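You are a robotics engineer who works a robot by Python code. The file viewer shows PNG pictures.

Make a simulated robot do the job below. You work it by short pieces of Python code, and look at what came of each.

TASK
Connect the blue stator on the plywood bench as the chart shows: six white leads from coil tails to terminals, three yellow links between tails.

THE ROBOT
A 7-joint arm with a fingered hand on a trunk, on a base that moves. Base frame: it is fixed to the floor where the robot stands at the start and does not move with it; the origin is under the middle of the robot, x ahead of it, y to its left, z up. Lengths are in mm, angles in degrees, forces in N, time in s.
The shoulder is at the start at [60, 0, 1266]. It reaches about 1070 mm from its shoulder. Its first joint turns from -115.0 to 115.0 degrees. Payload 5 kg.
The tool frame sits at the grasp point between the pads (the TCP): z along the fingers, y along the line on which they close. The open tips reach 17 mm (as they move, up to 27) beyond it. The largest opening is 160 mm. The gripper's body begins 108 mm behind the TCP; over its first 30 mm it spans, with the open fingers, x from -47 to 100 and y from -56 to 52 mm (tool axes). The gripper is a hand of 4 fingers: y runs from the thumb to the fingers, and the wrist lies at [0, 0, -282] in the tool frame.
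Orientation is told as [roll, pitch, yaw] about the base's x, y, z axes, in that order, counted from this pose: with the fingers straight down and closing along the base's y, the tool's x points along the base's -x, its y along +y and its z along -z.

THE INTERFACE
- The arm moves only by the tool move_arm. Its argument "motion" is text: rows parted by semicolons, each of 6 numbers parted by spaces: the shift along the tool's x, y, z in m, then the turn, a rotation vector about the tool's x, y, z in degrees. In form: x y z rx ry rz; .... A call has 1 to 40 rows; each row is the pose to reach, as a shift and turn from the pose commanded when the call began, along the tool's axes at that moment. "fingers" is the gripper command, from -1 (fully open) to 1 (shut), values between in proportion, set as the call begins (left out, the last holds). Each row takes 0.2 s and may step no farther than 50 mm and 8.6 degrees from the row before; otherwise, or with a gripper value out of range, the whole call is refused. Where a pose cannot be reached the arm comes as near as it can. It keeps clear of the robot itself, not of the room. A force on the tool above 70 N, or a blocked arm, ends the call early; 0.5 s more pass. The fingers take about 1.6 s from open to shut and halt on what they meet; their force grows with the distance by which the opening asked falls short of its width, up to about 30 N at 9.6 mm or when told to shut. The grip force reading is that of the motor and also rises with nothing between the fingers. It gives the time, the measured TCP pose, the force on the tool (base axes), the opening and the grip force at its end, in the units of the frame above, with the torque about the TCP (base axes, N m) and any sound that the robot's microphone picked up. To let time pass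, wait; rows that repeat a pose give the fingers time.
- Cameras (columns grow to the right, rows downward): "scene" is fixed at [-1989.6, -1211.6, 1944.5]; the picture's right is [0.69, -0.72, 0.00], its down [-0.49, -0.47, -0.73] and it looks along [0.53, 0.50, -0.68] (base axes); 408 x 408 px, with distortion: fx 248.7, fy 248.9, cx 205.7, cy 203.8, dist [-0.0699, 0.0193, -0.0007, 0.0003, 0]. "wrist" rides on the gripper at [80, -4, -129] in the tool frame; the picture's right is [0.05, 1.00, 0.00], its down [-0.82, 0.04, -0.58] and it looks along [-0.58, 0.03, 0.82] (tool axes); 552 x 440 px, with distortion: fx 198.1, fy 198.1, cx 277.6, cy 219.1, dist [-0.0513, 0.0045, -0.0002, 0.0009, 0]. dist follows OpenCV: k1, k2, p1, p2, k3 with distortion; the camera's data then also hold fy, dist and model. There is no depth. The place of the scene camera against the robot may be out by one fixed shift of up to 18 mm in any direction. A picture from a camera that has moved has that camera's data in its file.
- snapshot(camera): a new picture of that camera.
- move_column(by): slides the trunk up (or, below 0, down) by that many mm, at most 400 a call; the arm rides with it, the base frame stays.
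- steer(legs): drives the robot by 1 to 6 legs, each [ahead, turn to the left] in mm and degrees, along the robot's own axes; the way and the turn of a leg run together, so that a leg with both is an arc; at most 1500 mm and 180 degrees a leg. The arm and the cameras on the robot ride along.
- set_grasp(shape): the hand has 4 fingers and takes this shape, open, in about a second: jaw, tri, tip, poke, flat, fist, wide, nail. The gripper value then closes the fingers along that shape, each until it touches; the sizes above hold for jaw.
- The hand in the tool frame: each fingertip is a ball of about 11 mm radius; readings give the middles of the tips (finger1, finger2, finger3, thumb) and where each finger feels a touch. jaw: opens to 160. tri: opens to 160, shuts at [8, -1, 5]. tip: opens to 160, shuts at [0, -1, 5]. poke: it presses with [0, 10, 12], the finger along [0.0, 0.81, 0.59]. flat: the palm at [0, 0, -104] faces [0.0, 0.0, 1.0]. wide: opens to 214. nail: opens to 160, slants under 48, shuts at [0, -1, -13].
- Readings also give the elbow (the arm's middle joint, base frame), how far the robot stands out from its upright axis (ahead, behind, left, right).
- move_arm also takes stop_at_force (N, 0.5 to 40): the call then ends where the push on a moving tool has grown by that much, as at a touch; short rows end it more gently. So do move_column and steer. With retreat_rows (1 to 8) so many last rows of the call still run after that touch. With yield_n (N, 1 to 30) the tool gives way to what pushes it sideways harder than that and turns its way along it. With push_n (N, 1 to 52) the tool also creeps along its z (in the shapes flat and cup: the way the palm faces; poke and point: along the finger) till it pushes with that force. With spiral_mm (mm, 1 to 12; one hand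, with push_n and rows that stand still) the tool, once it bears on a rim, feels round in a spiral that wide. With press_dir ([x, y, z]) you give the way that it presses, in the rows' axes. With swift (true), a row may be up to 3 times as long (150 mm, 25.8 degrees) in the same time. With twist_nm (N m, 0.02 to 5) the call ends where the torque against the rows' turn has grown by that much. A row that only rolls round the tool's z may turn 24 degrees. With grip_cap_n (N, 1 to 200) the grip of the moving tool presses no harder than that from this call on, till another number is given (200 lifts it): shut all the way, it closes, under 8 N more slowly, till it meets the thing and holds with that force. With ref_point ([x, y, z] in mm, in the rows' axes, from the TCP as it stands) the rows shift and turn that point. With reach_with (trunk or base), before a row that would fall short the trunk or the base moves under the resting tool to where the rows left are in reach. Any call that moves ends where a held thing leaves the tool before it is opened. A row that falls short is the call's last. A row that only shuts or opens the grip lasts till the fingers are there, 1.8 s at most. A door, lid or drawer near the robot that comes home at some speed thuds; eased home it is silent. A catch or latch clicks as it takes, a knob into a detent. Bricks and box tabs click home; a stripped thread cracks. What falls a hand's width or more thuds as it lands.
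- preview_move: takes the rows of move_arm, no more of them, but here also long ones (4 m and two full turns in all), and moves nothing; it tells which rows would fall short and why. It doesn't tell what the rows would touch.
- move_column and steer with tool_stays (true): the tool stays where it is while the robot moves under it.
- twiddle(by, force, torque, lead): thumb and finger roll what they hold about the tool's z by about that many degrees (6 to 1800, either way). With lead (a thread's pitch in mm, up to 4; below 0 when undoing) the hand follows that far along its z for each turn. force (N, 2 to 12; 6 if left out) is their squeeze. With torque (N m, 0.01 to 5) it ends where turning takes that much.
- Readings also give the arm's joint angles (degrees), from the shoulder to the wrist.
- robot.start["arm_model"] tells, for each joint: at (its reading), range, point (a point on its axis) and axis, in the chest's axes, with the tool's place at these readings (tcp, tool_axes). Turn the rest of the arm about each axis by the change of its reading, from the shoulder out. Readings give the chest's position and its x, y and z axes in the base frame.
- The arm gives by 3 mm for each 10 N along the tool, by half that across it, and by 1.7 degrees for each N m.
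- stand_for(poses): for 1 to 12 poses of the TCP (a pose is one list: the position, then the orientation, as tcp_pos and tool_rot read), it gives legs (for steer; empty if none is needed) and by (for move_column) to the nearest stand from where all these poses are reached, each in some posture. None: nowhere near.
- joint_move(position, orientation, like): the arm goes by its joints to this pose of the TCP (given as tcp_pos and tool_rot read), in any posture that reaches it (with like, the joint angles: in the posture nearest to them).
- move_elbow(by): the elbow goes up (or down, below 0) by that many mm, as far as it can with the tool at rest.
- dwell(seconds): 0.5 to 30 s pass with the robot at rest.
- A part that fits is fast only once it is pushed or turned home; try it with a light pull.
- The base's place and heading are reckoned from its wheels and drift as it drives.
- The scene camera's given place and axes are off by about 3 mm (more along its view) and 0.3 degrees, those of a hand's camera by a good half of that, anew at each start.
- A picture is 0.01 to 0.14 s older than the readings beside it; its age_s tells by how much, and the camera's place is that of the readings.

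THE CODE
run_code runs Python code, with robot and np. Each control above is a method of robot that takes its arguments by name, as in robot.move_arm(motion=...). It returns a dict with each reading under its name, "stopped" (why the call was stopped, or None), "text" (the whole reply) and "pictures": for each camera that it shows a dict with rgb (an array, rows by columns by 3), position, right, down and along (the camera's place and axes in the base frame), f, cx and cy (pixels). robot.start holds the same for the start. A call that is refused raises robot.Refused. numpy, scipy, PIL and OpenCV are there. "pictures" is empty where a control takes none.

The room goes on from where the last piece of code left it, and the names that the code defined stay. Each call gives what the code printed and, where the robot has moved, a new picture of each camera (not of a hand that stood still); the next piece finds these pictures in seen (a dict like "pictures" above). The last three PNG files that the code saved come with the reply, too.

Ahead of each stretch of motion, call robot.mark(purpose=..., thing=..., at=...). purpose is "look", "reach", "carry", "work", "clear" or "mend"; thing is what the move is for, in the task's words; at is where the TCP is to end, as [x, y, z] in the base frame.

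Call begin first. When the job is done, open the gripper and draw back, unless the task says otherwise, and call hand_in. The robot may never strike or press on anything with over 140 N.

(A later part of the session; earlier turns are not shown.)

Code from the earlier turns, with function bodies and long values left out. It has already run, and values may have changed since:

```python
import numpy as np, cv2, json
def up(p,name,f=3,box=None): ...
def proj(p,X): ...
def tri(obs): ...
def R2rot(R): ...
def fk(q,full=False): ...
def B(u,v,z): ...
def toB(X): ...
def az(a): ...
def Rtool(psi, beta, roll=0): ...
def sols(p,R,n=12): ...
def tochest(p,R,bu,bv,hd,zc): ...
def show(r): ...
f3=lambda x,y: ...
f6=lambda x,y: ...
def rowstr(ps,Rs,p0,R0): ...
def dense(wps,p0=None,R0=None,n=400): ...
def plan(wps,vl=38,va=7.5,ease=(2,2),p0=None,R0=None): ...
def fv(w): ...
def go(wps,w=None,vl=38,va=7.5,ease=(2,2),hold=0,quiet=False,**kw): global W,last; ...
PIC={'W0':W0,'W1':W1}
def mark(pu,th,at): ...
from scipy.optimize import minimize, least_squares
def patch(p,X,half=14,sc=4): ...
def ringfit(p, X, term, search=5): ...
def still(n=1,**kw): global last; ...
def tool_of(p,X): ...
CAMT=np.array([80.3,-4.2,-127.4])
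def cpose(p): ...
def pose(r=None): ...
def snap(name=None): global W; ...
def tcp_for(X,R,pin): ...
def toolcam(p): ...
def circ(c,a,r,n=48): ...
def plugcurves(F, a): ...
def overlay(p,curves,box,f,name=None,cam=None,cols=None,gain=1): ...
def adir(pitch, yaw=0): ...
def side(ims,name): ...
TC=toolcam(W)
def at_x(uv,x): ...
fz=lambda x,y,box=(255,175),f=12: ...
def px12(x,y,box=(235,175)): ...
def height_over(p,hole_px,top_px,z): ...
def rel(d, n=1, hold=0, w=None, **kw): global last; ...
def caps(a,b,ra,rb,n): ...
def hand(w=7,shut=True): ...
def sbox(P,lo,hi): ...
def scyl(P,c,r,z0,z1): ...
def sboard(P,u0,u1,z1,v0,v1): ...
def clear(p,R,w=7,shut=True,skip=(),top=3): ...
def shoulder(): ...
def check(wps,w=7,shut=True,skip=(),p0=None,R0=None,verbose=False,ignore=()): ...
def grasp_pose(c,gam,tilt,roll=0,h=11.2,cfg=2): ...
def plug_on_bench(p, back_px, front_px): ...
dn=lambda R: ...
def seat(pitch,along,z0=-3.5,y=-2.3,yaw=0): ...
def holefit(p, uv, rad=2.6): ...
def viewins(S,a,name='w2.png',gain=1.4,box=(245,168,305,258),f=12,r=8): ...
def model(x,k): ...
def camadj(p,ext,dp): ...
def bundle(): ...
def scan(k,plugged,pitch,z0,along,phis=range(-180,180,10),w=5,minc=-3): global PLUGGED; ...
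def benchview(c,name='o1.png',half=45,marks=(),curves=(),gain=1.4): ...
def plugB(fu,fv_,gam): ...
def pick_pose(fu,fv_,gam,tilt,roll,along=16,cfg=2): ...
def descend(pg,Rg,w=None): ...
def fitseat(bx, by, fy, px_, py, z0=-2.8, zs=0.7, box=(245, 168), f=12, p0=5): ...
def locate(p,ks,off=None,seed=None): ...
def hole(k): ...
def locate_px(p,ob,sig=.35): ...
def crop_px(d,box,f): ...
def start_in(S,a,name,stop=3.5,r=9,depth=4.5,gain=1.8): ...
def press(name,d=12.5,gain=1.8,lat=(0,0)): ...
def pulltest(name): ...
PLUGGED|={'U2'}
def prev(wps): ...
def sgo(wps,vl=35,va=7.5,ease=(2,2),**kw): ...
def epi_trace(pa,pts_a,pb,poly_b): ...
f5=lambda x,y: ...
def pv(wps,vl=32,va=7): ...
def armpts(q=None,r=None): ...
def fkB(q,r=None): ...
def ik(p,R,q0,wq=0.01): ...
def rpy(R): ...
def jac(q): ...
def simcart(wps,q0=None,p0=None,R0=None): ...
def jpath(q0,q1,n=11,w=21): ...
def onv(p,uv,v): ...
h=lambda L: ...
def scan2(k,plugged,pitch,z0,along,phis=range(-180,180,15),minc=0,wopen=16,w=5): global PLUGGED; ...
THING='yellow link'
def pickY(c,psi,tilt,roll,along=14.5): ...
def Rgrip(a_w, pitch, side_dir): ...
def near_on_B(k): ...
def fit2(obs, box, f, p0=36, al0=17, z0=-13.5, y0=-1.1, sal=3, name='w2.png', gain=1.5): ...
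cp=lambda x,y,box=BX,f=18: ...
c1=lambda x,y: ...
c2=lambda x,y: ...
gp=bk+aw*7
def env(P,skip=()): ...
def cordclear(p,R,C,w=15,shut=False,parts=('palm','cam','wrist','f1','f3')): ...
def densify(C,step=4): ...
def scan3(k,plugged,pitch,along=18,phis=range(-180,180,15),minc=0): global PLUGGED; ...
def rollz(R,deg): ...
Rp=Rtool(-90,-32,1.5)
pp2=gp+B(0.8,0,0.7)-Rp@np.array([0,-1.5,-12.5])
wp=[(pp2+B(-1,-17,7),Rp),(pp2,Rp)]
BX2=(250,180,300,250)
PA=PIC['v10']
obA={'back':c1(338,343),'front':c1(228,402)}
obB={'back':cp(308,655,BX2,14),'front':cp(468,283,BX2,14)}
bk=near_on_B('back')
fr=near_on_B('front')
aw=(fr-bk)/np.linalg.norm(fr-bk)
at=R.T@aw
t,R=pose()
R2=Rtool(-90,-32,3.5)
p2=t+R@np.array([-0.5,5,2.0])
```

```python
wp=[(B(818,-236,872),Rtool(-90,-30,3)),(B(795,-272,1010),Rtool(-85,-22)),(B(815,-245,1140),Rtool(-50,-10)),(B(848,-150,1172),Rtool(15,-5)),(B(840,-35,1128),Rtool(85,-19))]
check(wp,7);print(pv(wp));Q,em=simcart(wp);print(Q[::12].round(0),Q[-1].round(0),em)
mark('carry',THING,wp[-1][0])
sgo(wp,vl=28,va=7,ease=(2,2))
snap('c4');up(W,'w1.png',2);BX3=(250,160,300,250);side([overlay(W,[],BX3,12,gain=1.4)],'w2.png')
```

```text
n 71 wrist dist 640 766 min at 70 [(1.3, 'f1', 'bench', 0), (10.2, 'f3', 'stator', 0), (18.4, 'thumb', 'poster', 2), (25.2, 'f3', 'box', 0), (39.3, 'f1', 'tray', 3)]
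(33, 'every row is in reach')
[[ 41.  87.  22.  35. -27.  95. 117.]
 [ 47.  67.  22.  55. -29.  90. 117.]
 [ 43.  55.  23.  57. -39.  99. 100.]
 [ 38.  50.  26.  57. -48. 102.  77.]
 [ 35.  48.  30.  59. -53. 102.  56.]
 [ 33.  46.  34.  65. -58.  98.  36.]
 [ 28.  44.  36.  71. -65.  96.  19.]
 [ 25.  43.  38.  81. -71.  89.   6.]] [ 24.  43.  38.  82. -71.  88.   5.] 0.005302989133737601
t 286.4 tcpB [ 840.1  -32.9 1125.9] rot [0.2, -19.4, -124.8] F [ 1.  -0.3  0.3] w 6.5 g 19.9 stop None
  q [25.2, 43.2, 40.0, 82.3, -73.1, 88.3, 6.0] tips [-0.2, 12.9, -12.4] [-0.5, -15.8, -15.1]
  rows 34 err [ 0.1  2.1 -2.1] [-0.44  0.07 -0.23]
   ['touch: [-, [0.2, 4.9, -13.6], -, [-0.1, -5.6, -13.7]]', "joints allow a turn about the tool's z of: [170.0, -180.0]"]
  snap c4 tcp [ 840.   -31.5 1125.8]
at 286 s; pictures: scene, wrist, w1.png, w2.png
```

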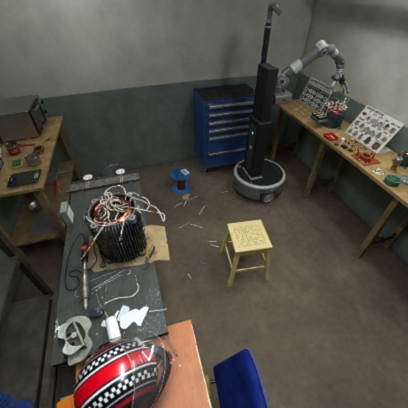

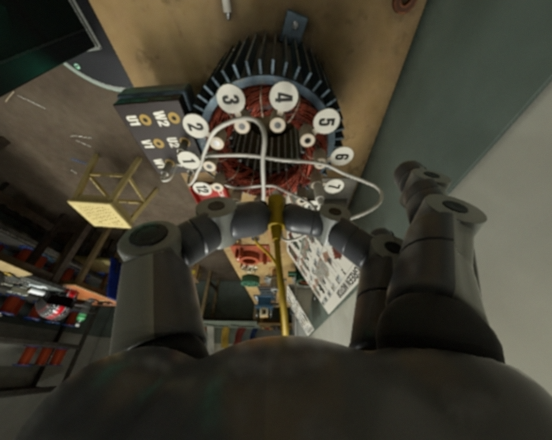

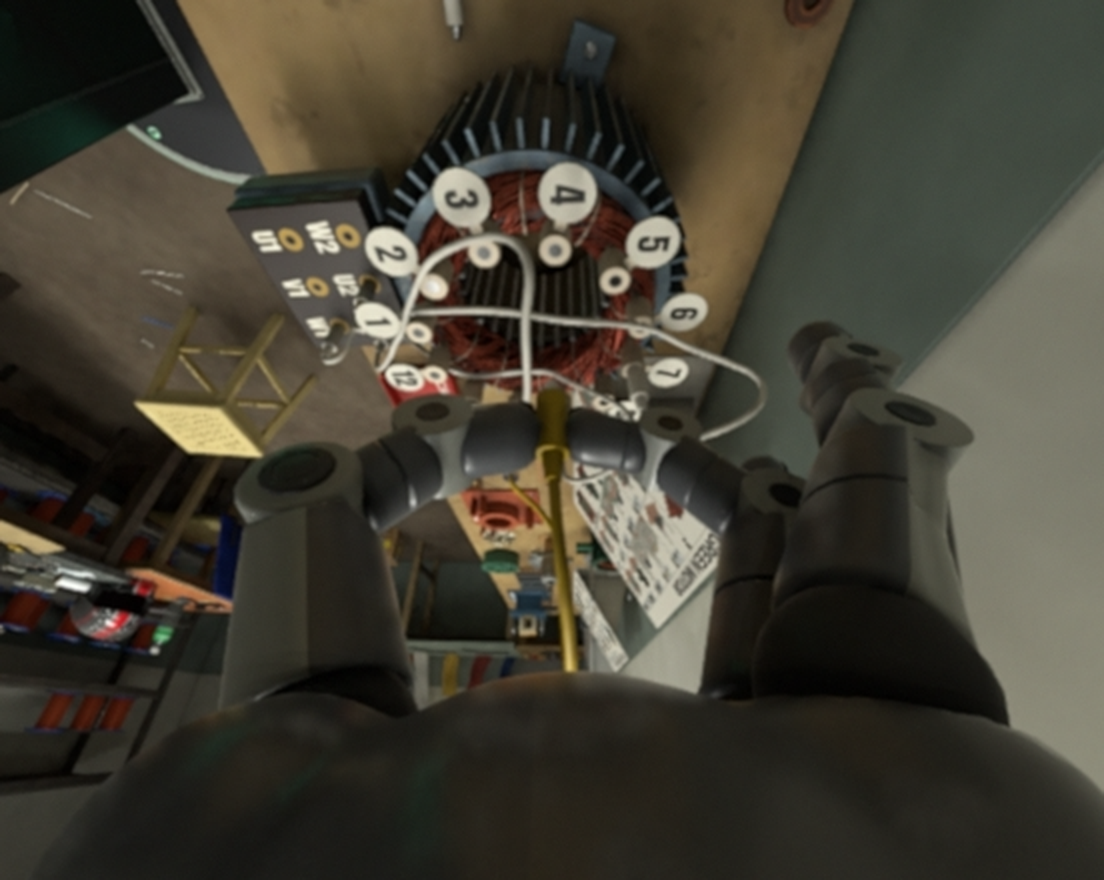

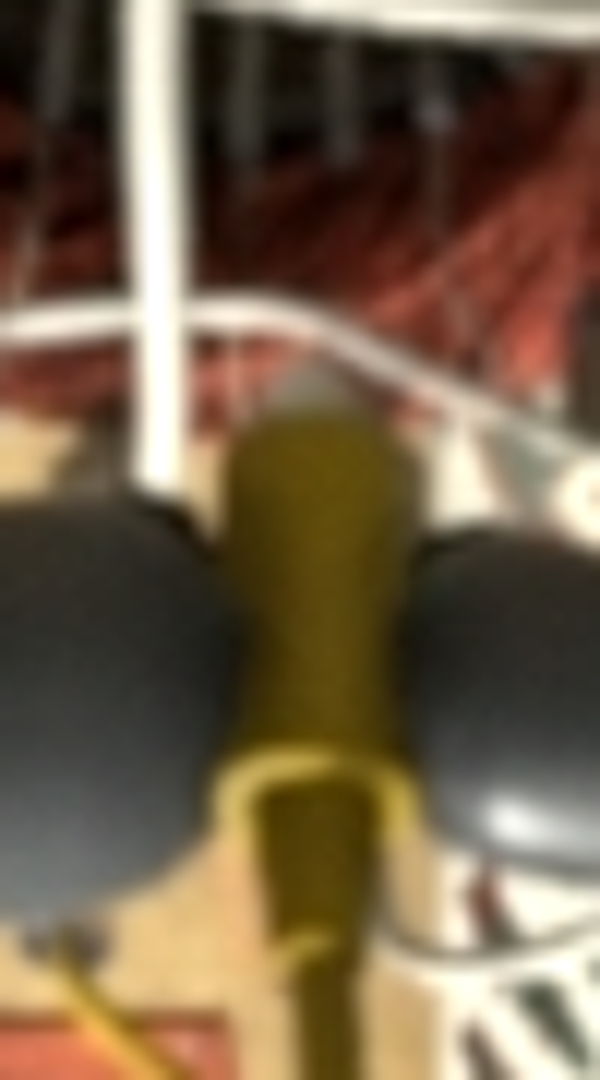

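```python
def fit3(obs,box,f,p0=109,al0=18,name='w2.png',gain=1.6,gp_=(0,-0.6,-13.6)):
    # plug nearly along the fingers; rims are the upper (small row) edges
    g=lambda X:(proj(TC,X)-np.array(box[:2])+.5)*f
    def mk(x):
        a_=adir(x[0],x[4]);n_=np.array([a_[2],0,-a_[0]]);c=np.array([gp_[0],x[3],gp_[2]])+n_*x[2];return c+a_*x[1],a_
    def res(x):
        F_,a_=mk(x);cv=plugcurves(F_,a_);r=[]
        if 'back' in obs: r+=[(g(F_-a_*26)[0]-obs['back'][0])/(.3*f),(g(cv[1])[:,1].min()-obs['back'][1])/(.4*f)]
        if 'front' in obs: r+=[(g(F_)[0]-obs['front'][0])/(.4*f),(g(cv[0])[:,1].min()-obs['front'][1])/(.4*f)]
        if 'boot' in obs: r+=list((g(F_-a_*36)-obs['boot'])/(.7*f))
        if 'pin' in obs:
            tc=F_+a_*7.5;tp=g(tc);rr=2.5*198.1/np.linalg.norm(tc-CAMT)*f;r+=[(tp[0]-obs['pin'][0])/(.4*f),(tp[1]-rr-obs['pin'][1])/(.5*f)]
        return np.r_[r,(x[0]-p0)/10,(x[1]-al0)/4,x[2]/1.0,(x[3]-gp_[1])/1.5,x[4]/6]
    o=least_squares(res,[p0,al0,0,gp_[1],0]);print('seat',o.x.round(1),'res',o.fun.round(1))
    F_,a_=mk(o.x)
    if name: side([overlay(W,plugcurves(F_,a_),box,f,cam=TC,gain=gain),overlay(W,[],box,f,gain=gain)],name)
    return F_,a_,F_+10*a_
F,a,PIN=fit3({'back':(316,747),'front':(323,408),'boot':(315,968),'pin':(321,355)},BX3,12)
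t,R=pose();print('axis',toB(R@a).round(3),PIN)
LOC,ob=locate(W,['4','5','3'],seed={'4':(277,124.5),'5':(307,140),'3':(242,126.5)});S=hole('4');print(toB(S),ob)
```

```text
seat [107.   18.7   0.3  -1.2  -0.5] res [ 0.1  0.4 -0.4  0.5 -0.1 -0.9  0.3 -0.4 -0.2  0.2  0.3 -0.4 -0.1]
axis [-0.007 -0.037 -0.999] [ 8.71657314 -1.45186471 13.74367203]
shift [-0.   1.3 -2.2] [ 0.03 -0.02 -0.01] res {'4': [-0.1, -0.0], '5': [0.1, 0.0], '3': [-0.0, 0.0]}
[ 839.0026533   -20.7630428  1024.95769763] {'4': array([277.46266241, 124.89770366]), '5': array([307.21245268, 140.20831215]), '3': array([241.61113708, 126.06700567])}
at 286 s; pictures: w2.png
```

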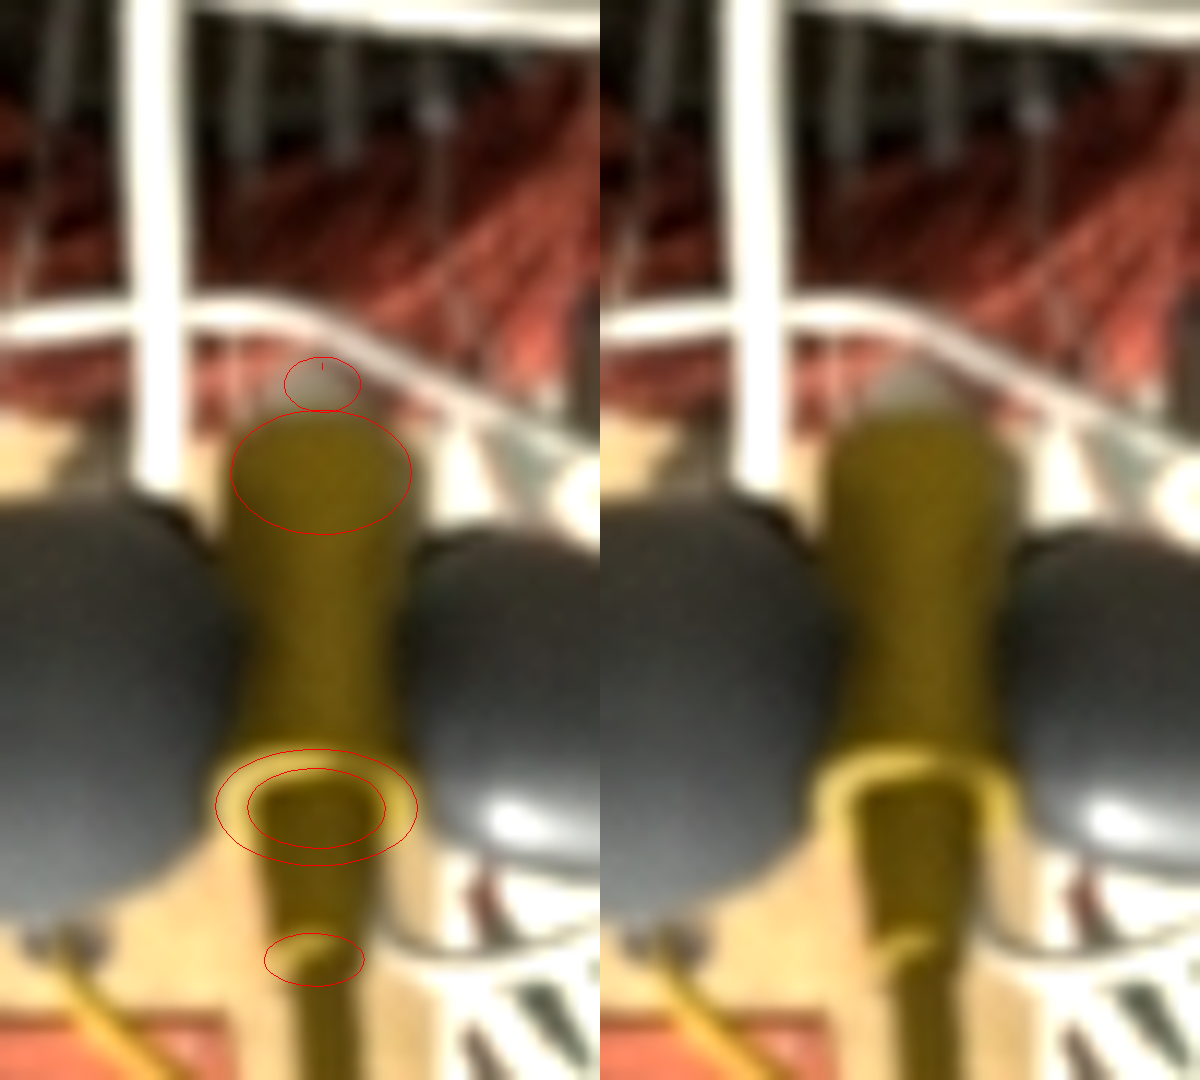

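```python
R4=Rtool(85,-17);ph=tcp_for(S+[0,0,10],R4,PIN)
wp=[(ph+[0,0,25],R4),(ph,R4)];check(wp,7);print(pv(wp),clear(ph-[0,0,20],R4,7))
mark('carry',THING,ph)
sgo(wp,vl=14,va=4,ease=(1,1),stop_at_force=5)
snap('h4');up(W,'w1.png',2)
side([viewins(S,a,None,r=8,gain=1.5,box=BX3,f=12),overlay(W,[],BX3,12,gain=1.5)],'w2.png')
```

```text
n 6 wrist dist 628 636 min at 5 [(24.3, 'f2', 'tails', 5), (25.3, 'f3', 'tags', 5), (48.4, 'f3', 'plug7', 5), (56.1, 'f2', 'coil', 5), (71.9, 'f1', 'stator', 5)]
(5, 'every row is in reach') [(4.7, 'f2', 'tails'), (6.3, 'f3', 'tags'), (36.1, 'f2', 'coil')]
t 290.0 tcpB [ 840.   -27.  1052.1] rot [0.1, -17.3, -124.4] F [-0.1 -0.  -0.1] w 6.5 g 19.6 stop None
  q [25.9, 48.9, 40.1, 85.1, -73.8, 80.4, 12.8] tips [-0.2, 12.9, -12.4] [-0.5, -15.8, -15.1]
  rows 7 err [-0.1 -1.8  1.5] [-0.3   0.09  0.13]
   ['touch: [-, [-0.9, 6.5, -12.5], -, [-0.5, -6.2, -14.1]]', "joints allow a turn about the tool's z of: [260.0, -180.0]"]
  snap h4 tcp [ 839.1  -27.  1051.9]
hole-pin (bench) [  1.    1.8 -11.2] tool [ 5.1  0.8 10.1] axis tilt [-0.009 -0.002 -1.   ]
at 290 s; pictures: scene, wrist, w1.png, w2.png
```

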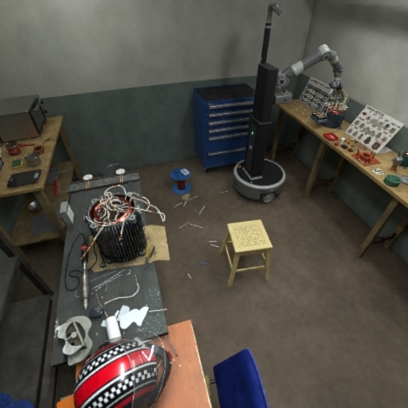

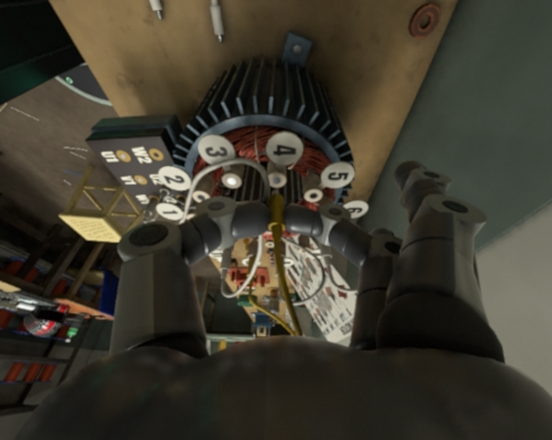

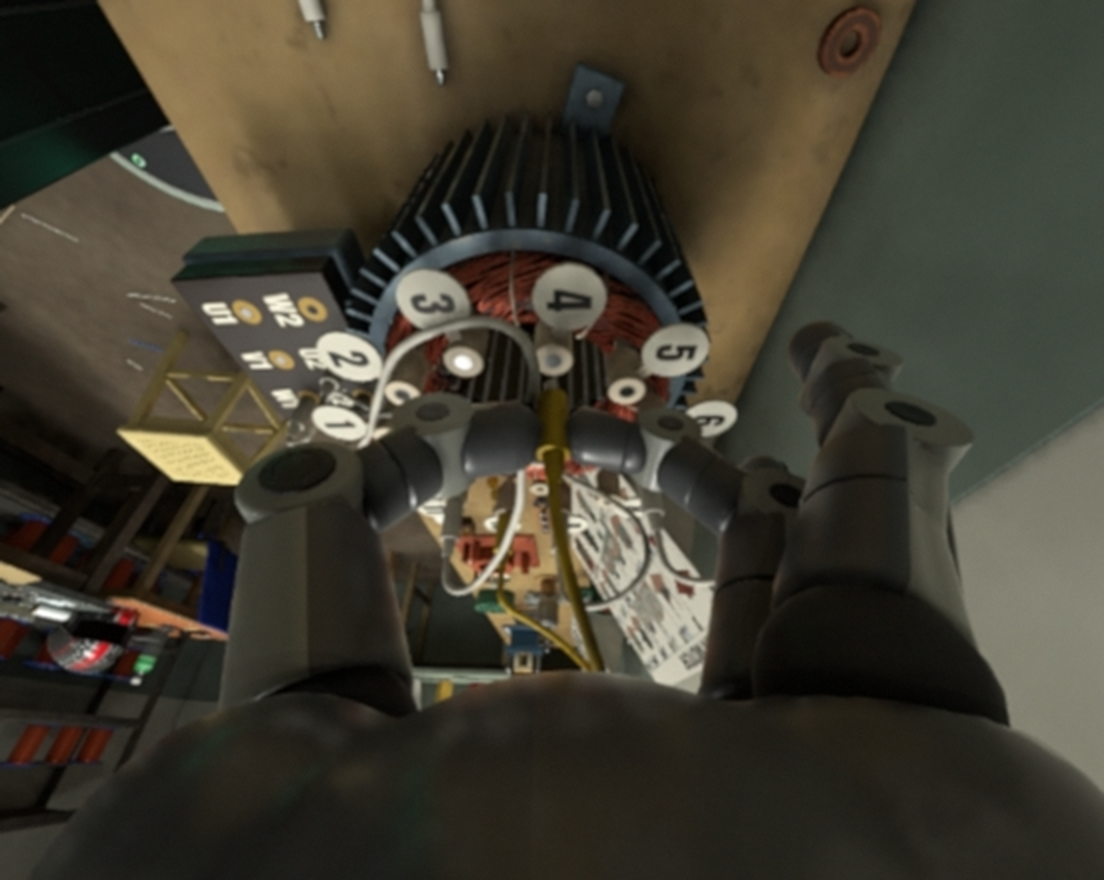

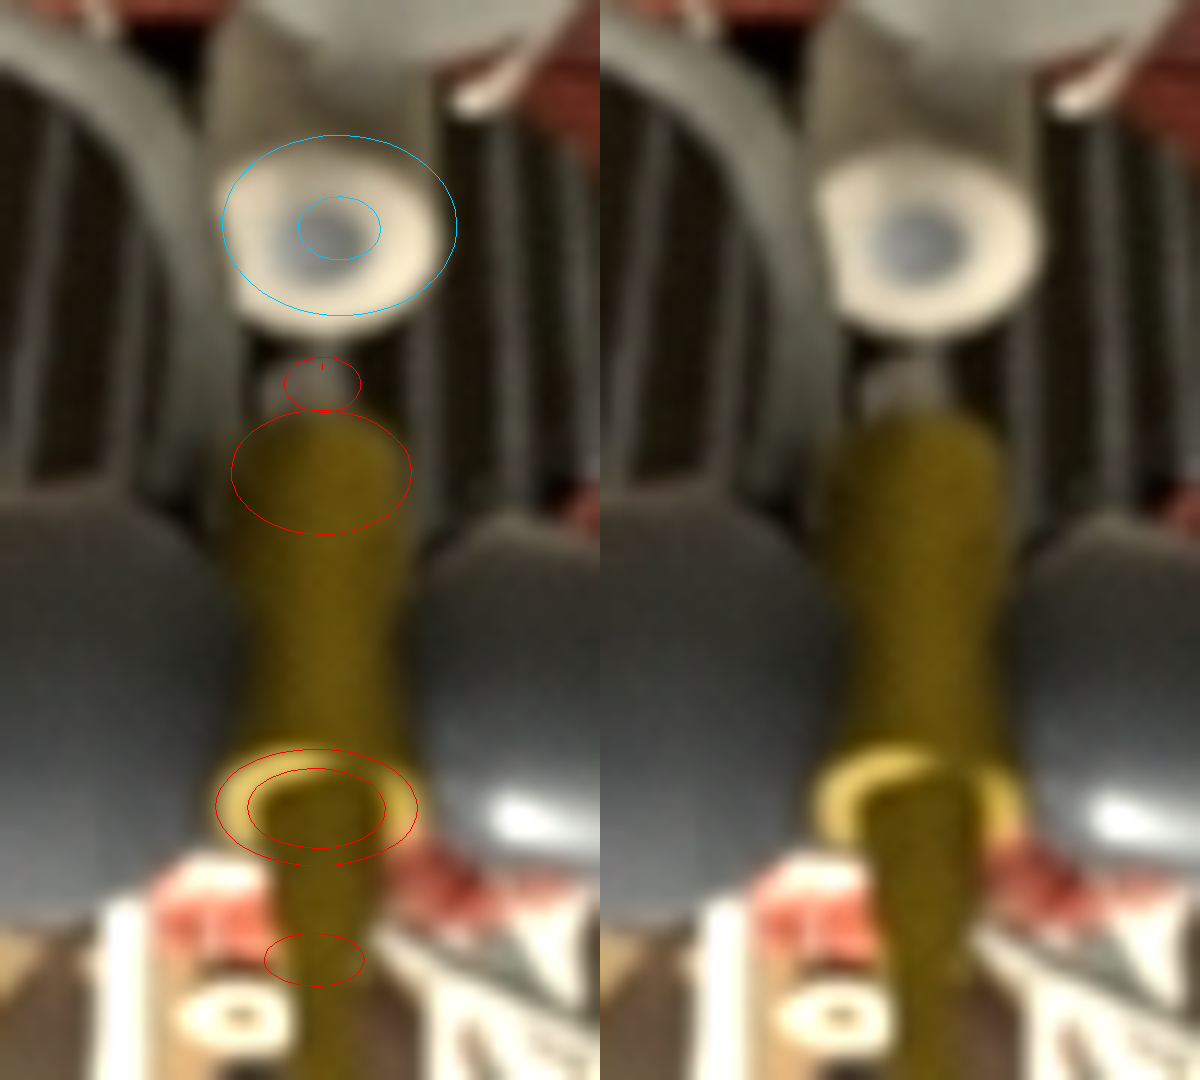

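```python
ob={'4':cp(322,243,BX3,12),'5':np.array(holefit(W,np.array([313,195.]),4)),'3':np.array([231.5,180.3])}
LOC=locate_px(W,ob);S=hole('4')
t,R=pose();print(toB(S),toB(S-t-R@PIN).round(1))
mark('work',THING,tcp_for(S+[0,0,-10],R,PIN))
go([(tcp_for(S+[0,0,4],R,PIN),R),(tcp_for(S+[0,0,-4],R,PIN),R)],vl=3,ease=(0,0),stop_at_force=5)
snap('i4');side([viewins(S,a,None,r=8,gain=1.8,box=BX3,f=12),overlay(W,[],BX3,12,gain=1.8)],'w2.png')
```

```text
shift [-1.1  1.3 -0.9] [ 0.01 -0.02 -0.04] res {'4': [-0.1, 0.0], '5': [0.1, -0.1], '3': [0.0, 0.2]}
[ 837.81349551  -20.88206789 1026.23789729] [-0.2  1.7 -9.9]
t 291.3 tcpB [ 839.7  -27.1 1038.4] rot [0.2, -17.1, -124.5] F [ 2.2 -0.9  1.9] w 6.6 g 19.8 stop None
  q [25.6, 49.9, 39.6, 85.5, -74.1, 78.9, 14.2] tips [-0.2, 12.9, -12.4] [-0.5, -15.8, -15.1]
  rows 5 err [ 0.8 -1.9  0.5] [ 0.02 -0.18 -0.04]
   ['touch: [-, [0.8, 6.1, -12.0], -, [0.4, -6.0, -14.6]]', "joints allow a turn about the tool's z of: [160.0, -180.0]"]
  snap i4 tcp [ 839.5  -26.3 1038.9]
hole-pin (bench) [-0.7  1.   3. ] tool [ 0.  -0.7 -3.1] axis tilt [-0.006 -0.    -1.   ]
at 291 s; pictures: scene, wrist, w2.png
```

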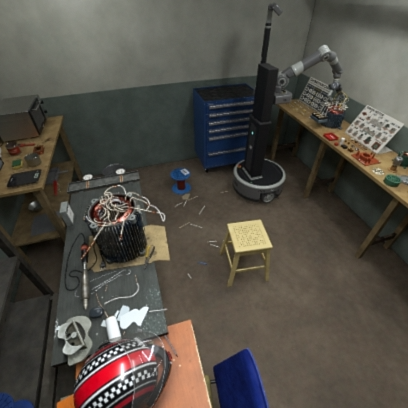

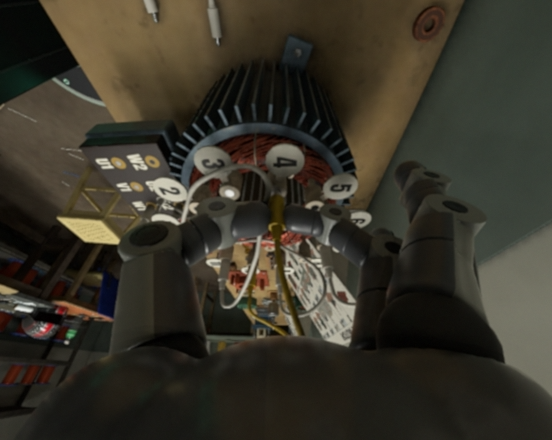

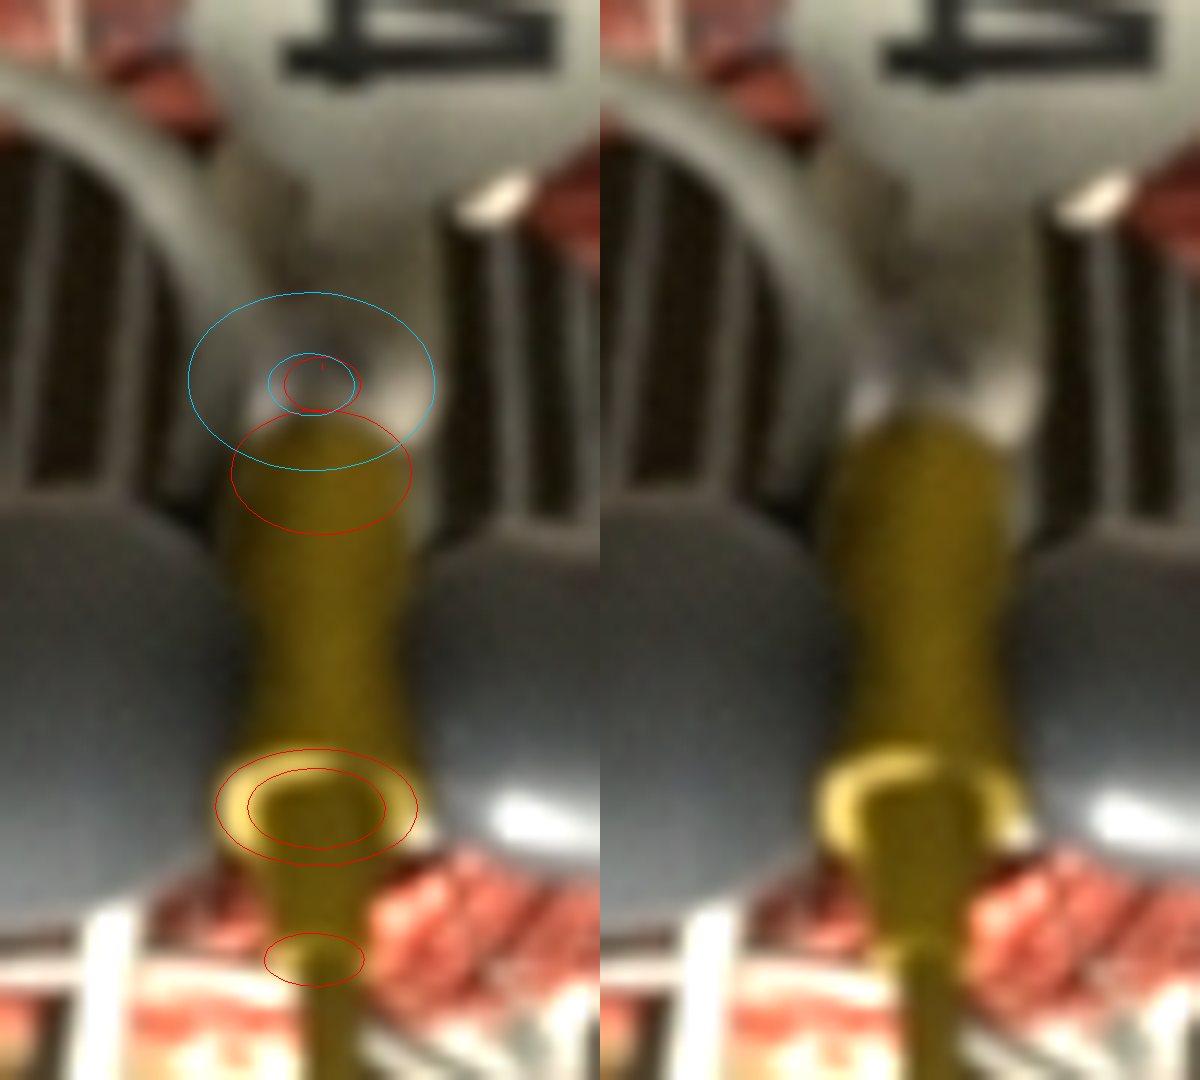

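```python
r=rel(B(0,0,-11.5),7,hold=2,stop_at_force=14,fingers=1,grip_cap_n=25)
snap('p4');side([overlay(W,[],BX3,12,gain=2.2),overlay(W,[],(200,130,350,355),4,gain=1.5)],'w2.png')
```

```text
t 293.3 tcpB [ 838.8  -25.9 1031.4] rot [0.3, -17.1, -124.6] F [ 0.6 -1.9 11. ] w 6.9 g 24.6 stop None
  q [25.3, 50.5, 39.2, 85.6, -74.3, 78.0, 15.2] tips [0.0, 12.7, -13.0] [-0.5, -15.1, -14.9]
   ['mean force: [0.64, -2.82, 11.49]', 'touch: [-, [1.1, 6.3, -9.9], -, [1.4, -6.9, -11.8]]', 'heard: snap']
  snap p4 tcp [ 839.6  -25.2 1031.7]
at 293 s; pictures: scene, wrist, w2.png
```

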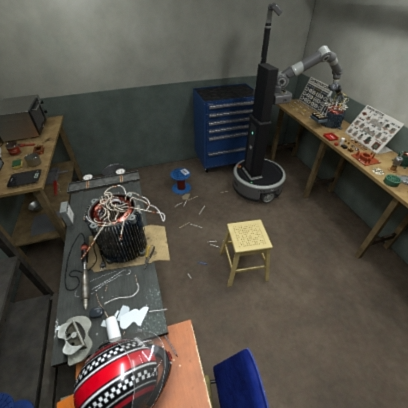

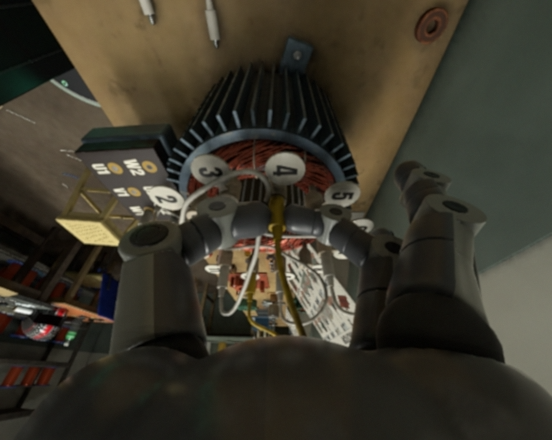

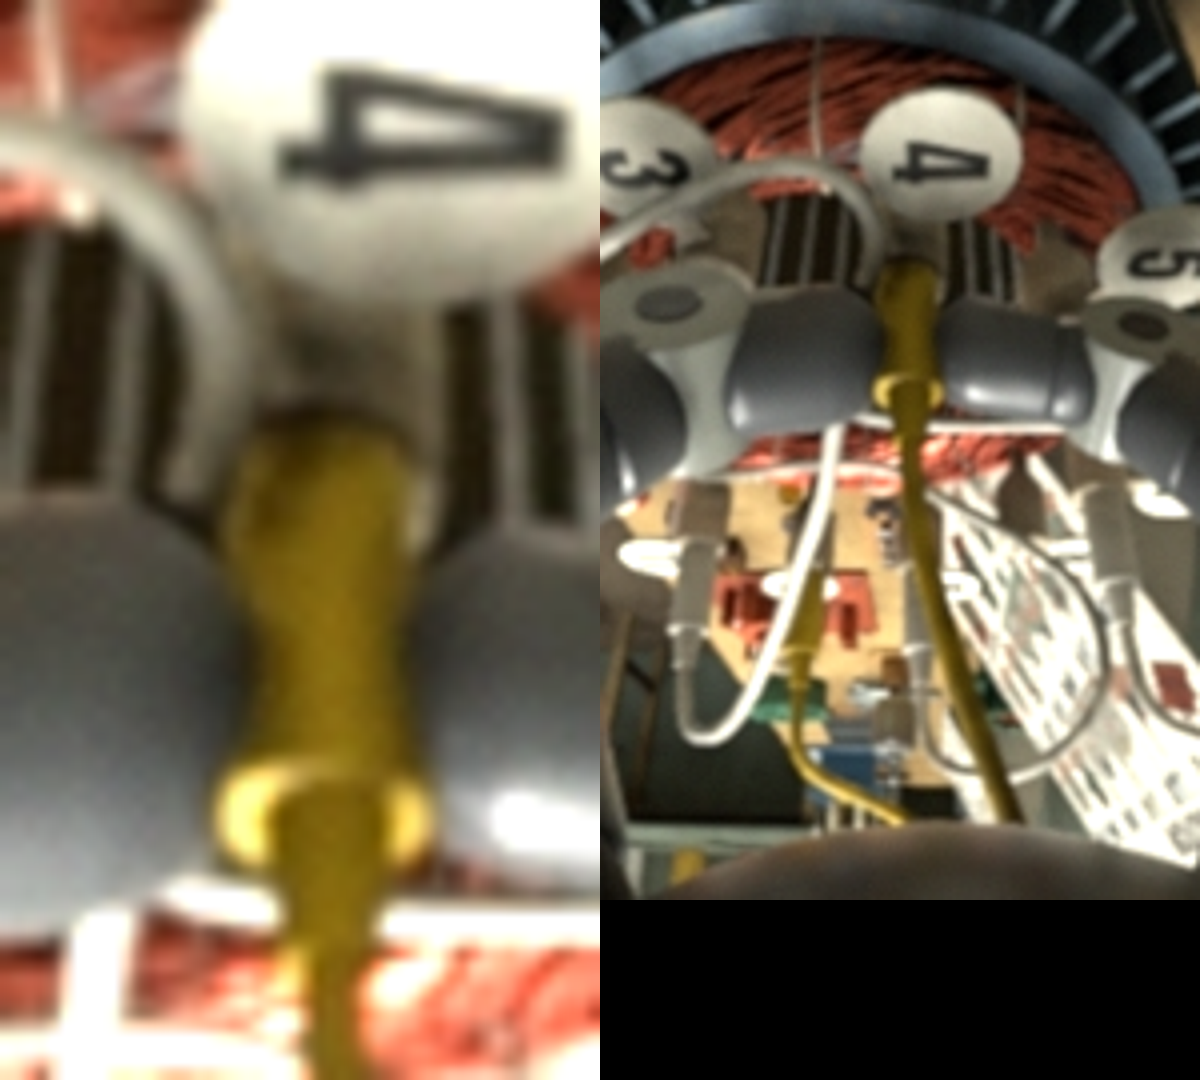

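```python
r=rel(B(0,0,5.4),2,hold=2)
snap('q4')
if 'pop' not in r['text']:
    PLUGGED.add('4')
    t,R=pose();pe=t+[0,0,45]+az(95)*85
    mark('clear',THING,pe)
    rel(B(0,0,0.0),1,hold=0,w=21)
    wp=[(t+[0,0,9]+az(85)*10,R),(t+[0,0,22]+az(88)*40,R),(pe,Rtool(88,-14,3))]
    check(wp,21,False);print(pv(wp));sgo(wp,vl=18,va=5,ease=(1,1))
    snap('r4');up(W,'w1.png',2)
```

```text
t 294.2 tcpB [ 839.4  -25.3 1029.9] rot [-0.1, -17.2, -124.4] F [ 1.5 -2.4 -0.2] w 6.3 g 24.8 stop None
  q [25.2, 50.5, 39.1, 85.3, -73.9, 78.5, 14.6] tips [-0.1, 13.6, -12.6] [-0.5, -15.1, -14.9]
   ['mean force: [0.79, -2.88, -0.2]', 'touch: [-, [0.1, 5.6, -10.6], -, [0.1, -5.9, -14.6]]']
  snap q4 tcp [ 840.7  -25.4 1031.4]
t 295.5 tcpB [ 839.2  -25.4 1030.6] rot [-0.2, -17.2, -124.4] F [-0.1 -0.7  0.1] w 23.1 g 0.1 stop None
  q [25.2, 50.5, 39.1, 85.3, -73.9, 78.6, 14.5] tips [-0.4, 21.7, -12.0] [-0.5, -26.1, -13.9]
   ['mean force: [0.0, -1.11, 0.4]']
n 7 wrist dist 611 633 min at 6 [(6.8, 'f2', 'plug4', 0), (17.5, 'thumb', 'tails', 0), (20.7, 'f2', 'tags', 0), (45.7, 'f2', 'coil', 0), (62.7, 'f3', 'plug7', 0)]
(6, 'every row is in reach')
t 297.4 tcpB [ 832.7   58.5 1076.2] rot [3.3, -14.0, -122.3] F [ 0.1  0.4 -0.3] w 22.0 g 0.1 stop None
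  q [23.0, 45.2, 44.4, 89.3, -71.5, 78.0, 18.6] tips [-0.4, 21.7, -12.0] [0.2, -24.3, -13.2]
  rows 7 err [-0.6 -0.7 -0.2] [-0.12 -0.16 -0.  ]
   ["joints allow a turn about the tool's z of: [160.0, -190.0]"]
  snap r4 tcp [ 831.6   57.8 1076.7]
at 297 s; pictures: scene, wrist, w1.png
```

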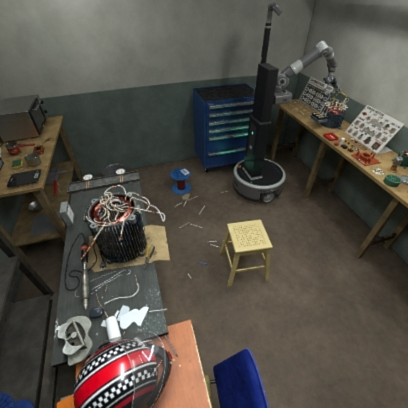

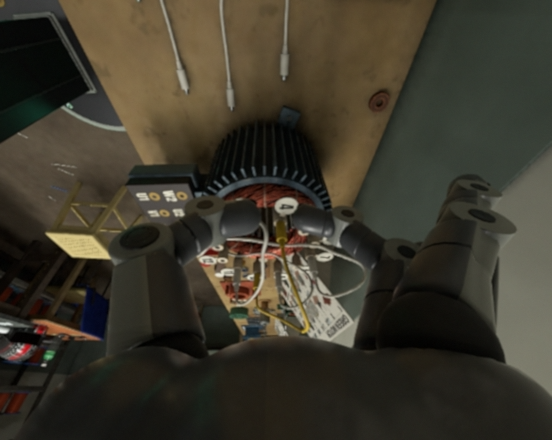

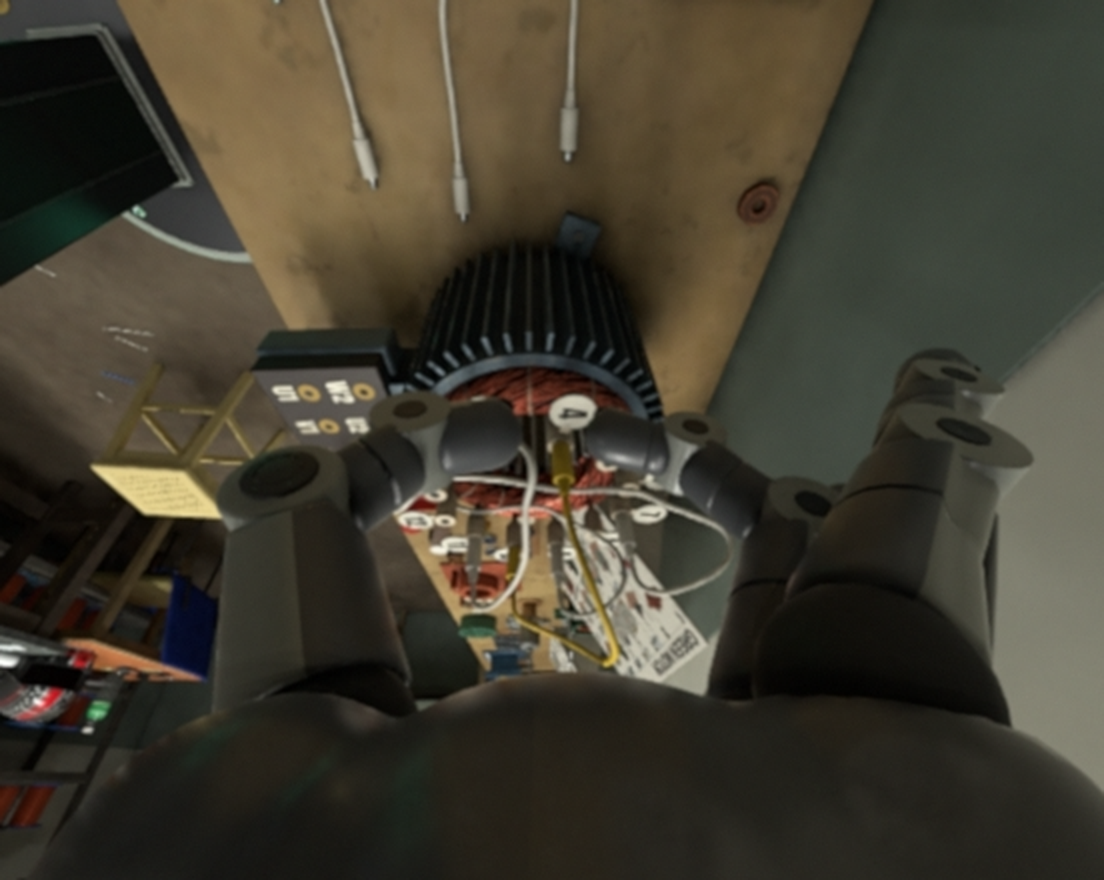

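```python
pg,Rg=pick_pose(670,179.5,-90,20,7.5,15)
wp=[(B(740,150,1020),Rtool(90,-14,5)),(pg+[0,0,45],Rg)];check(wp,20,False);print(pv(wp))
Q,em=simcart(wp+[(pg,Rg)]);print(Q[-1].round(0))
mark('reach',THING,pg)
sgo(wp,vl=35,va=6,ease=(1,2),w=19.5)
snap('hy1');benchview((675,190),curves=plugB(670,179.5,-90),gain=1.6);up(W,'w1.png',2)
```

```text
n 22 wrist dist 497 599 min at 18 [(46.6, 'thumb', 'bench', 21), (64.9, 'f1', 'chart', 3), (74.9, 'f2', 'tags', 0), (80.5, 'f2', 'plug4', 0), (92.1, 'f2', 'tails', 0)]
(12, 'every row is in reach')
[ -1.  62.  33. 109. -96.  60.  78.]
t 300.0 tcpB [673.3 194.8 869.4] rot [8.0, -19.8, -121.8] F [0.6 0.2 1.1] w 20.5 g 0.0 stop None
  q [0.7, 57.1, 36.0, 111.9, -92.9, 62.1, 74.1] tips [-0.7, 20.1, -12.1] [-0.3, -22.3, -14.1]
  rows 11 err [1.4 1.3 0.8] [ 0.01 -0.03  0.43]
   ["joints allow a turn about the tool's z of: [100.0, -240.0]"]
  snap hy1 tcp [672.8 196.7 868.8]
at 300 s; pictures: scene, wrist, o1.png, w1.png
```

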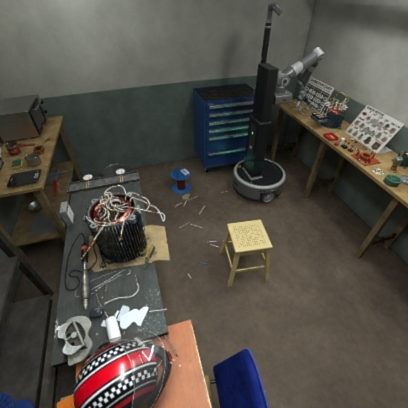

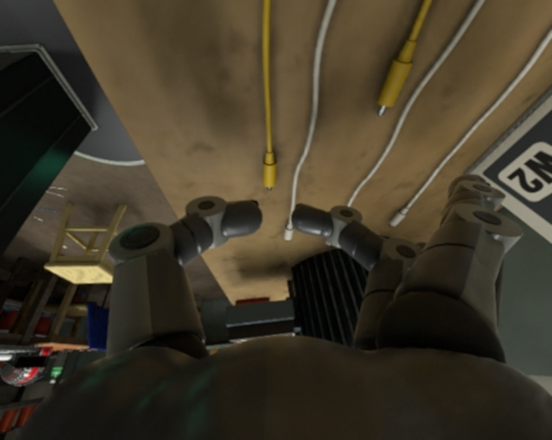

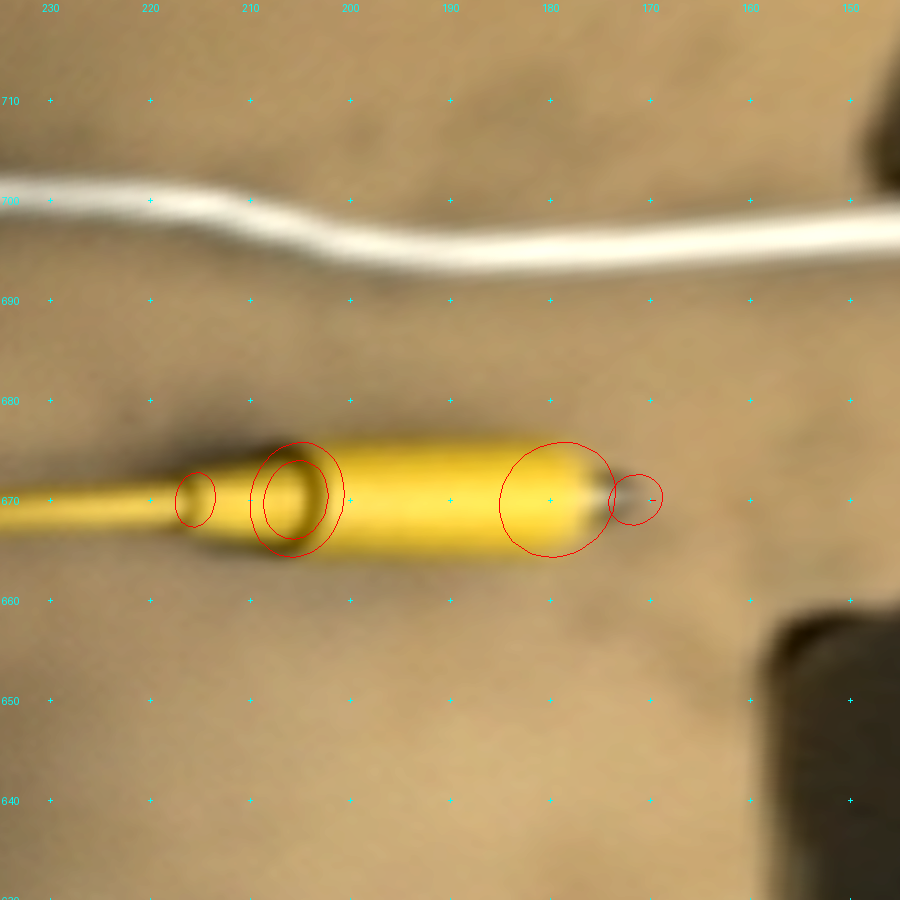

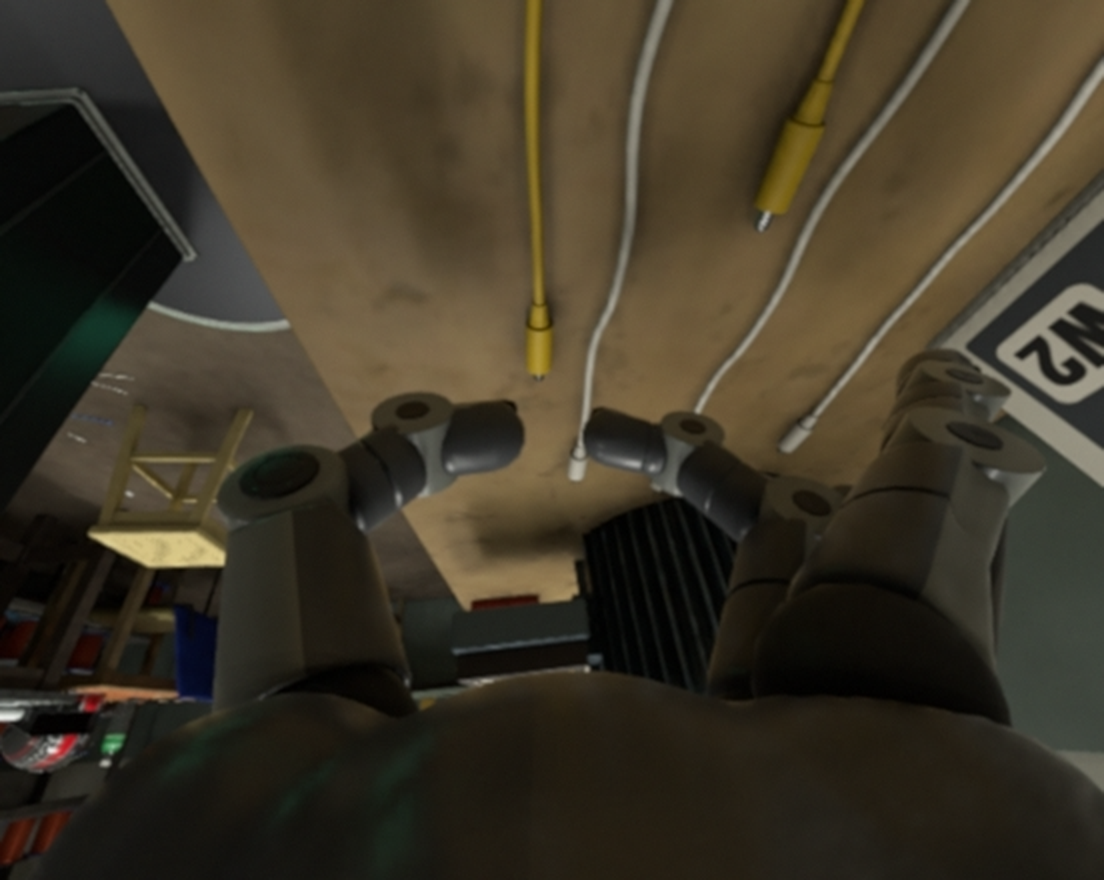

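```python
print(pose())
```

```text
(array([ 682.42333476, -160.09362453,  868.79297228]), array([[ 0.49753968,  0.86546303, -0.05854924],
       [ 0.79878879, -0.48343478, -0.35808837],
       [-0.33821698,  0.1313947 , -0.93185015]]))
at 300 s; pictures: none, as the robot has not moved
```

```python
snap('y1h')
up(W,'w1.png',2)
pg,Rg=pick_pose(670.2,181.3,-90,20,7.5,14.5);print(toB(pg))
benchview((675,195),curves=plugB(670.2,181.3,-90))
S_=robot.snapshot(camera='scene')['pictures']['scene'];up(S_,'s1.png',3)
```

```text
snap y1h tcp [672.8 196.7 868.8]
[672.05513079 194.77393957 823.64883726]
at 300 s; pictures: w1.png, o1.png, s1.png
```

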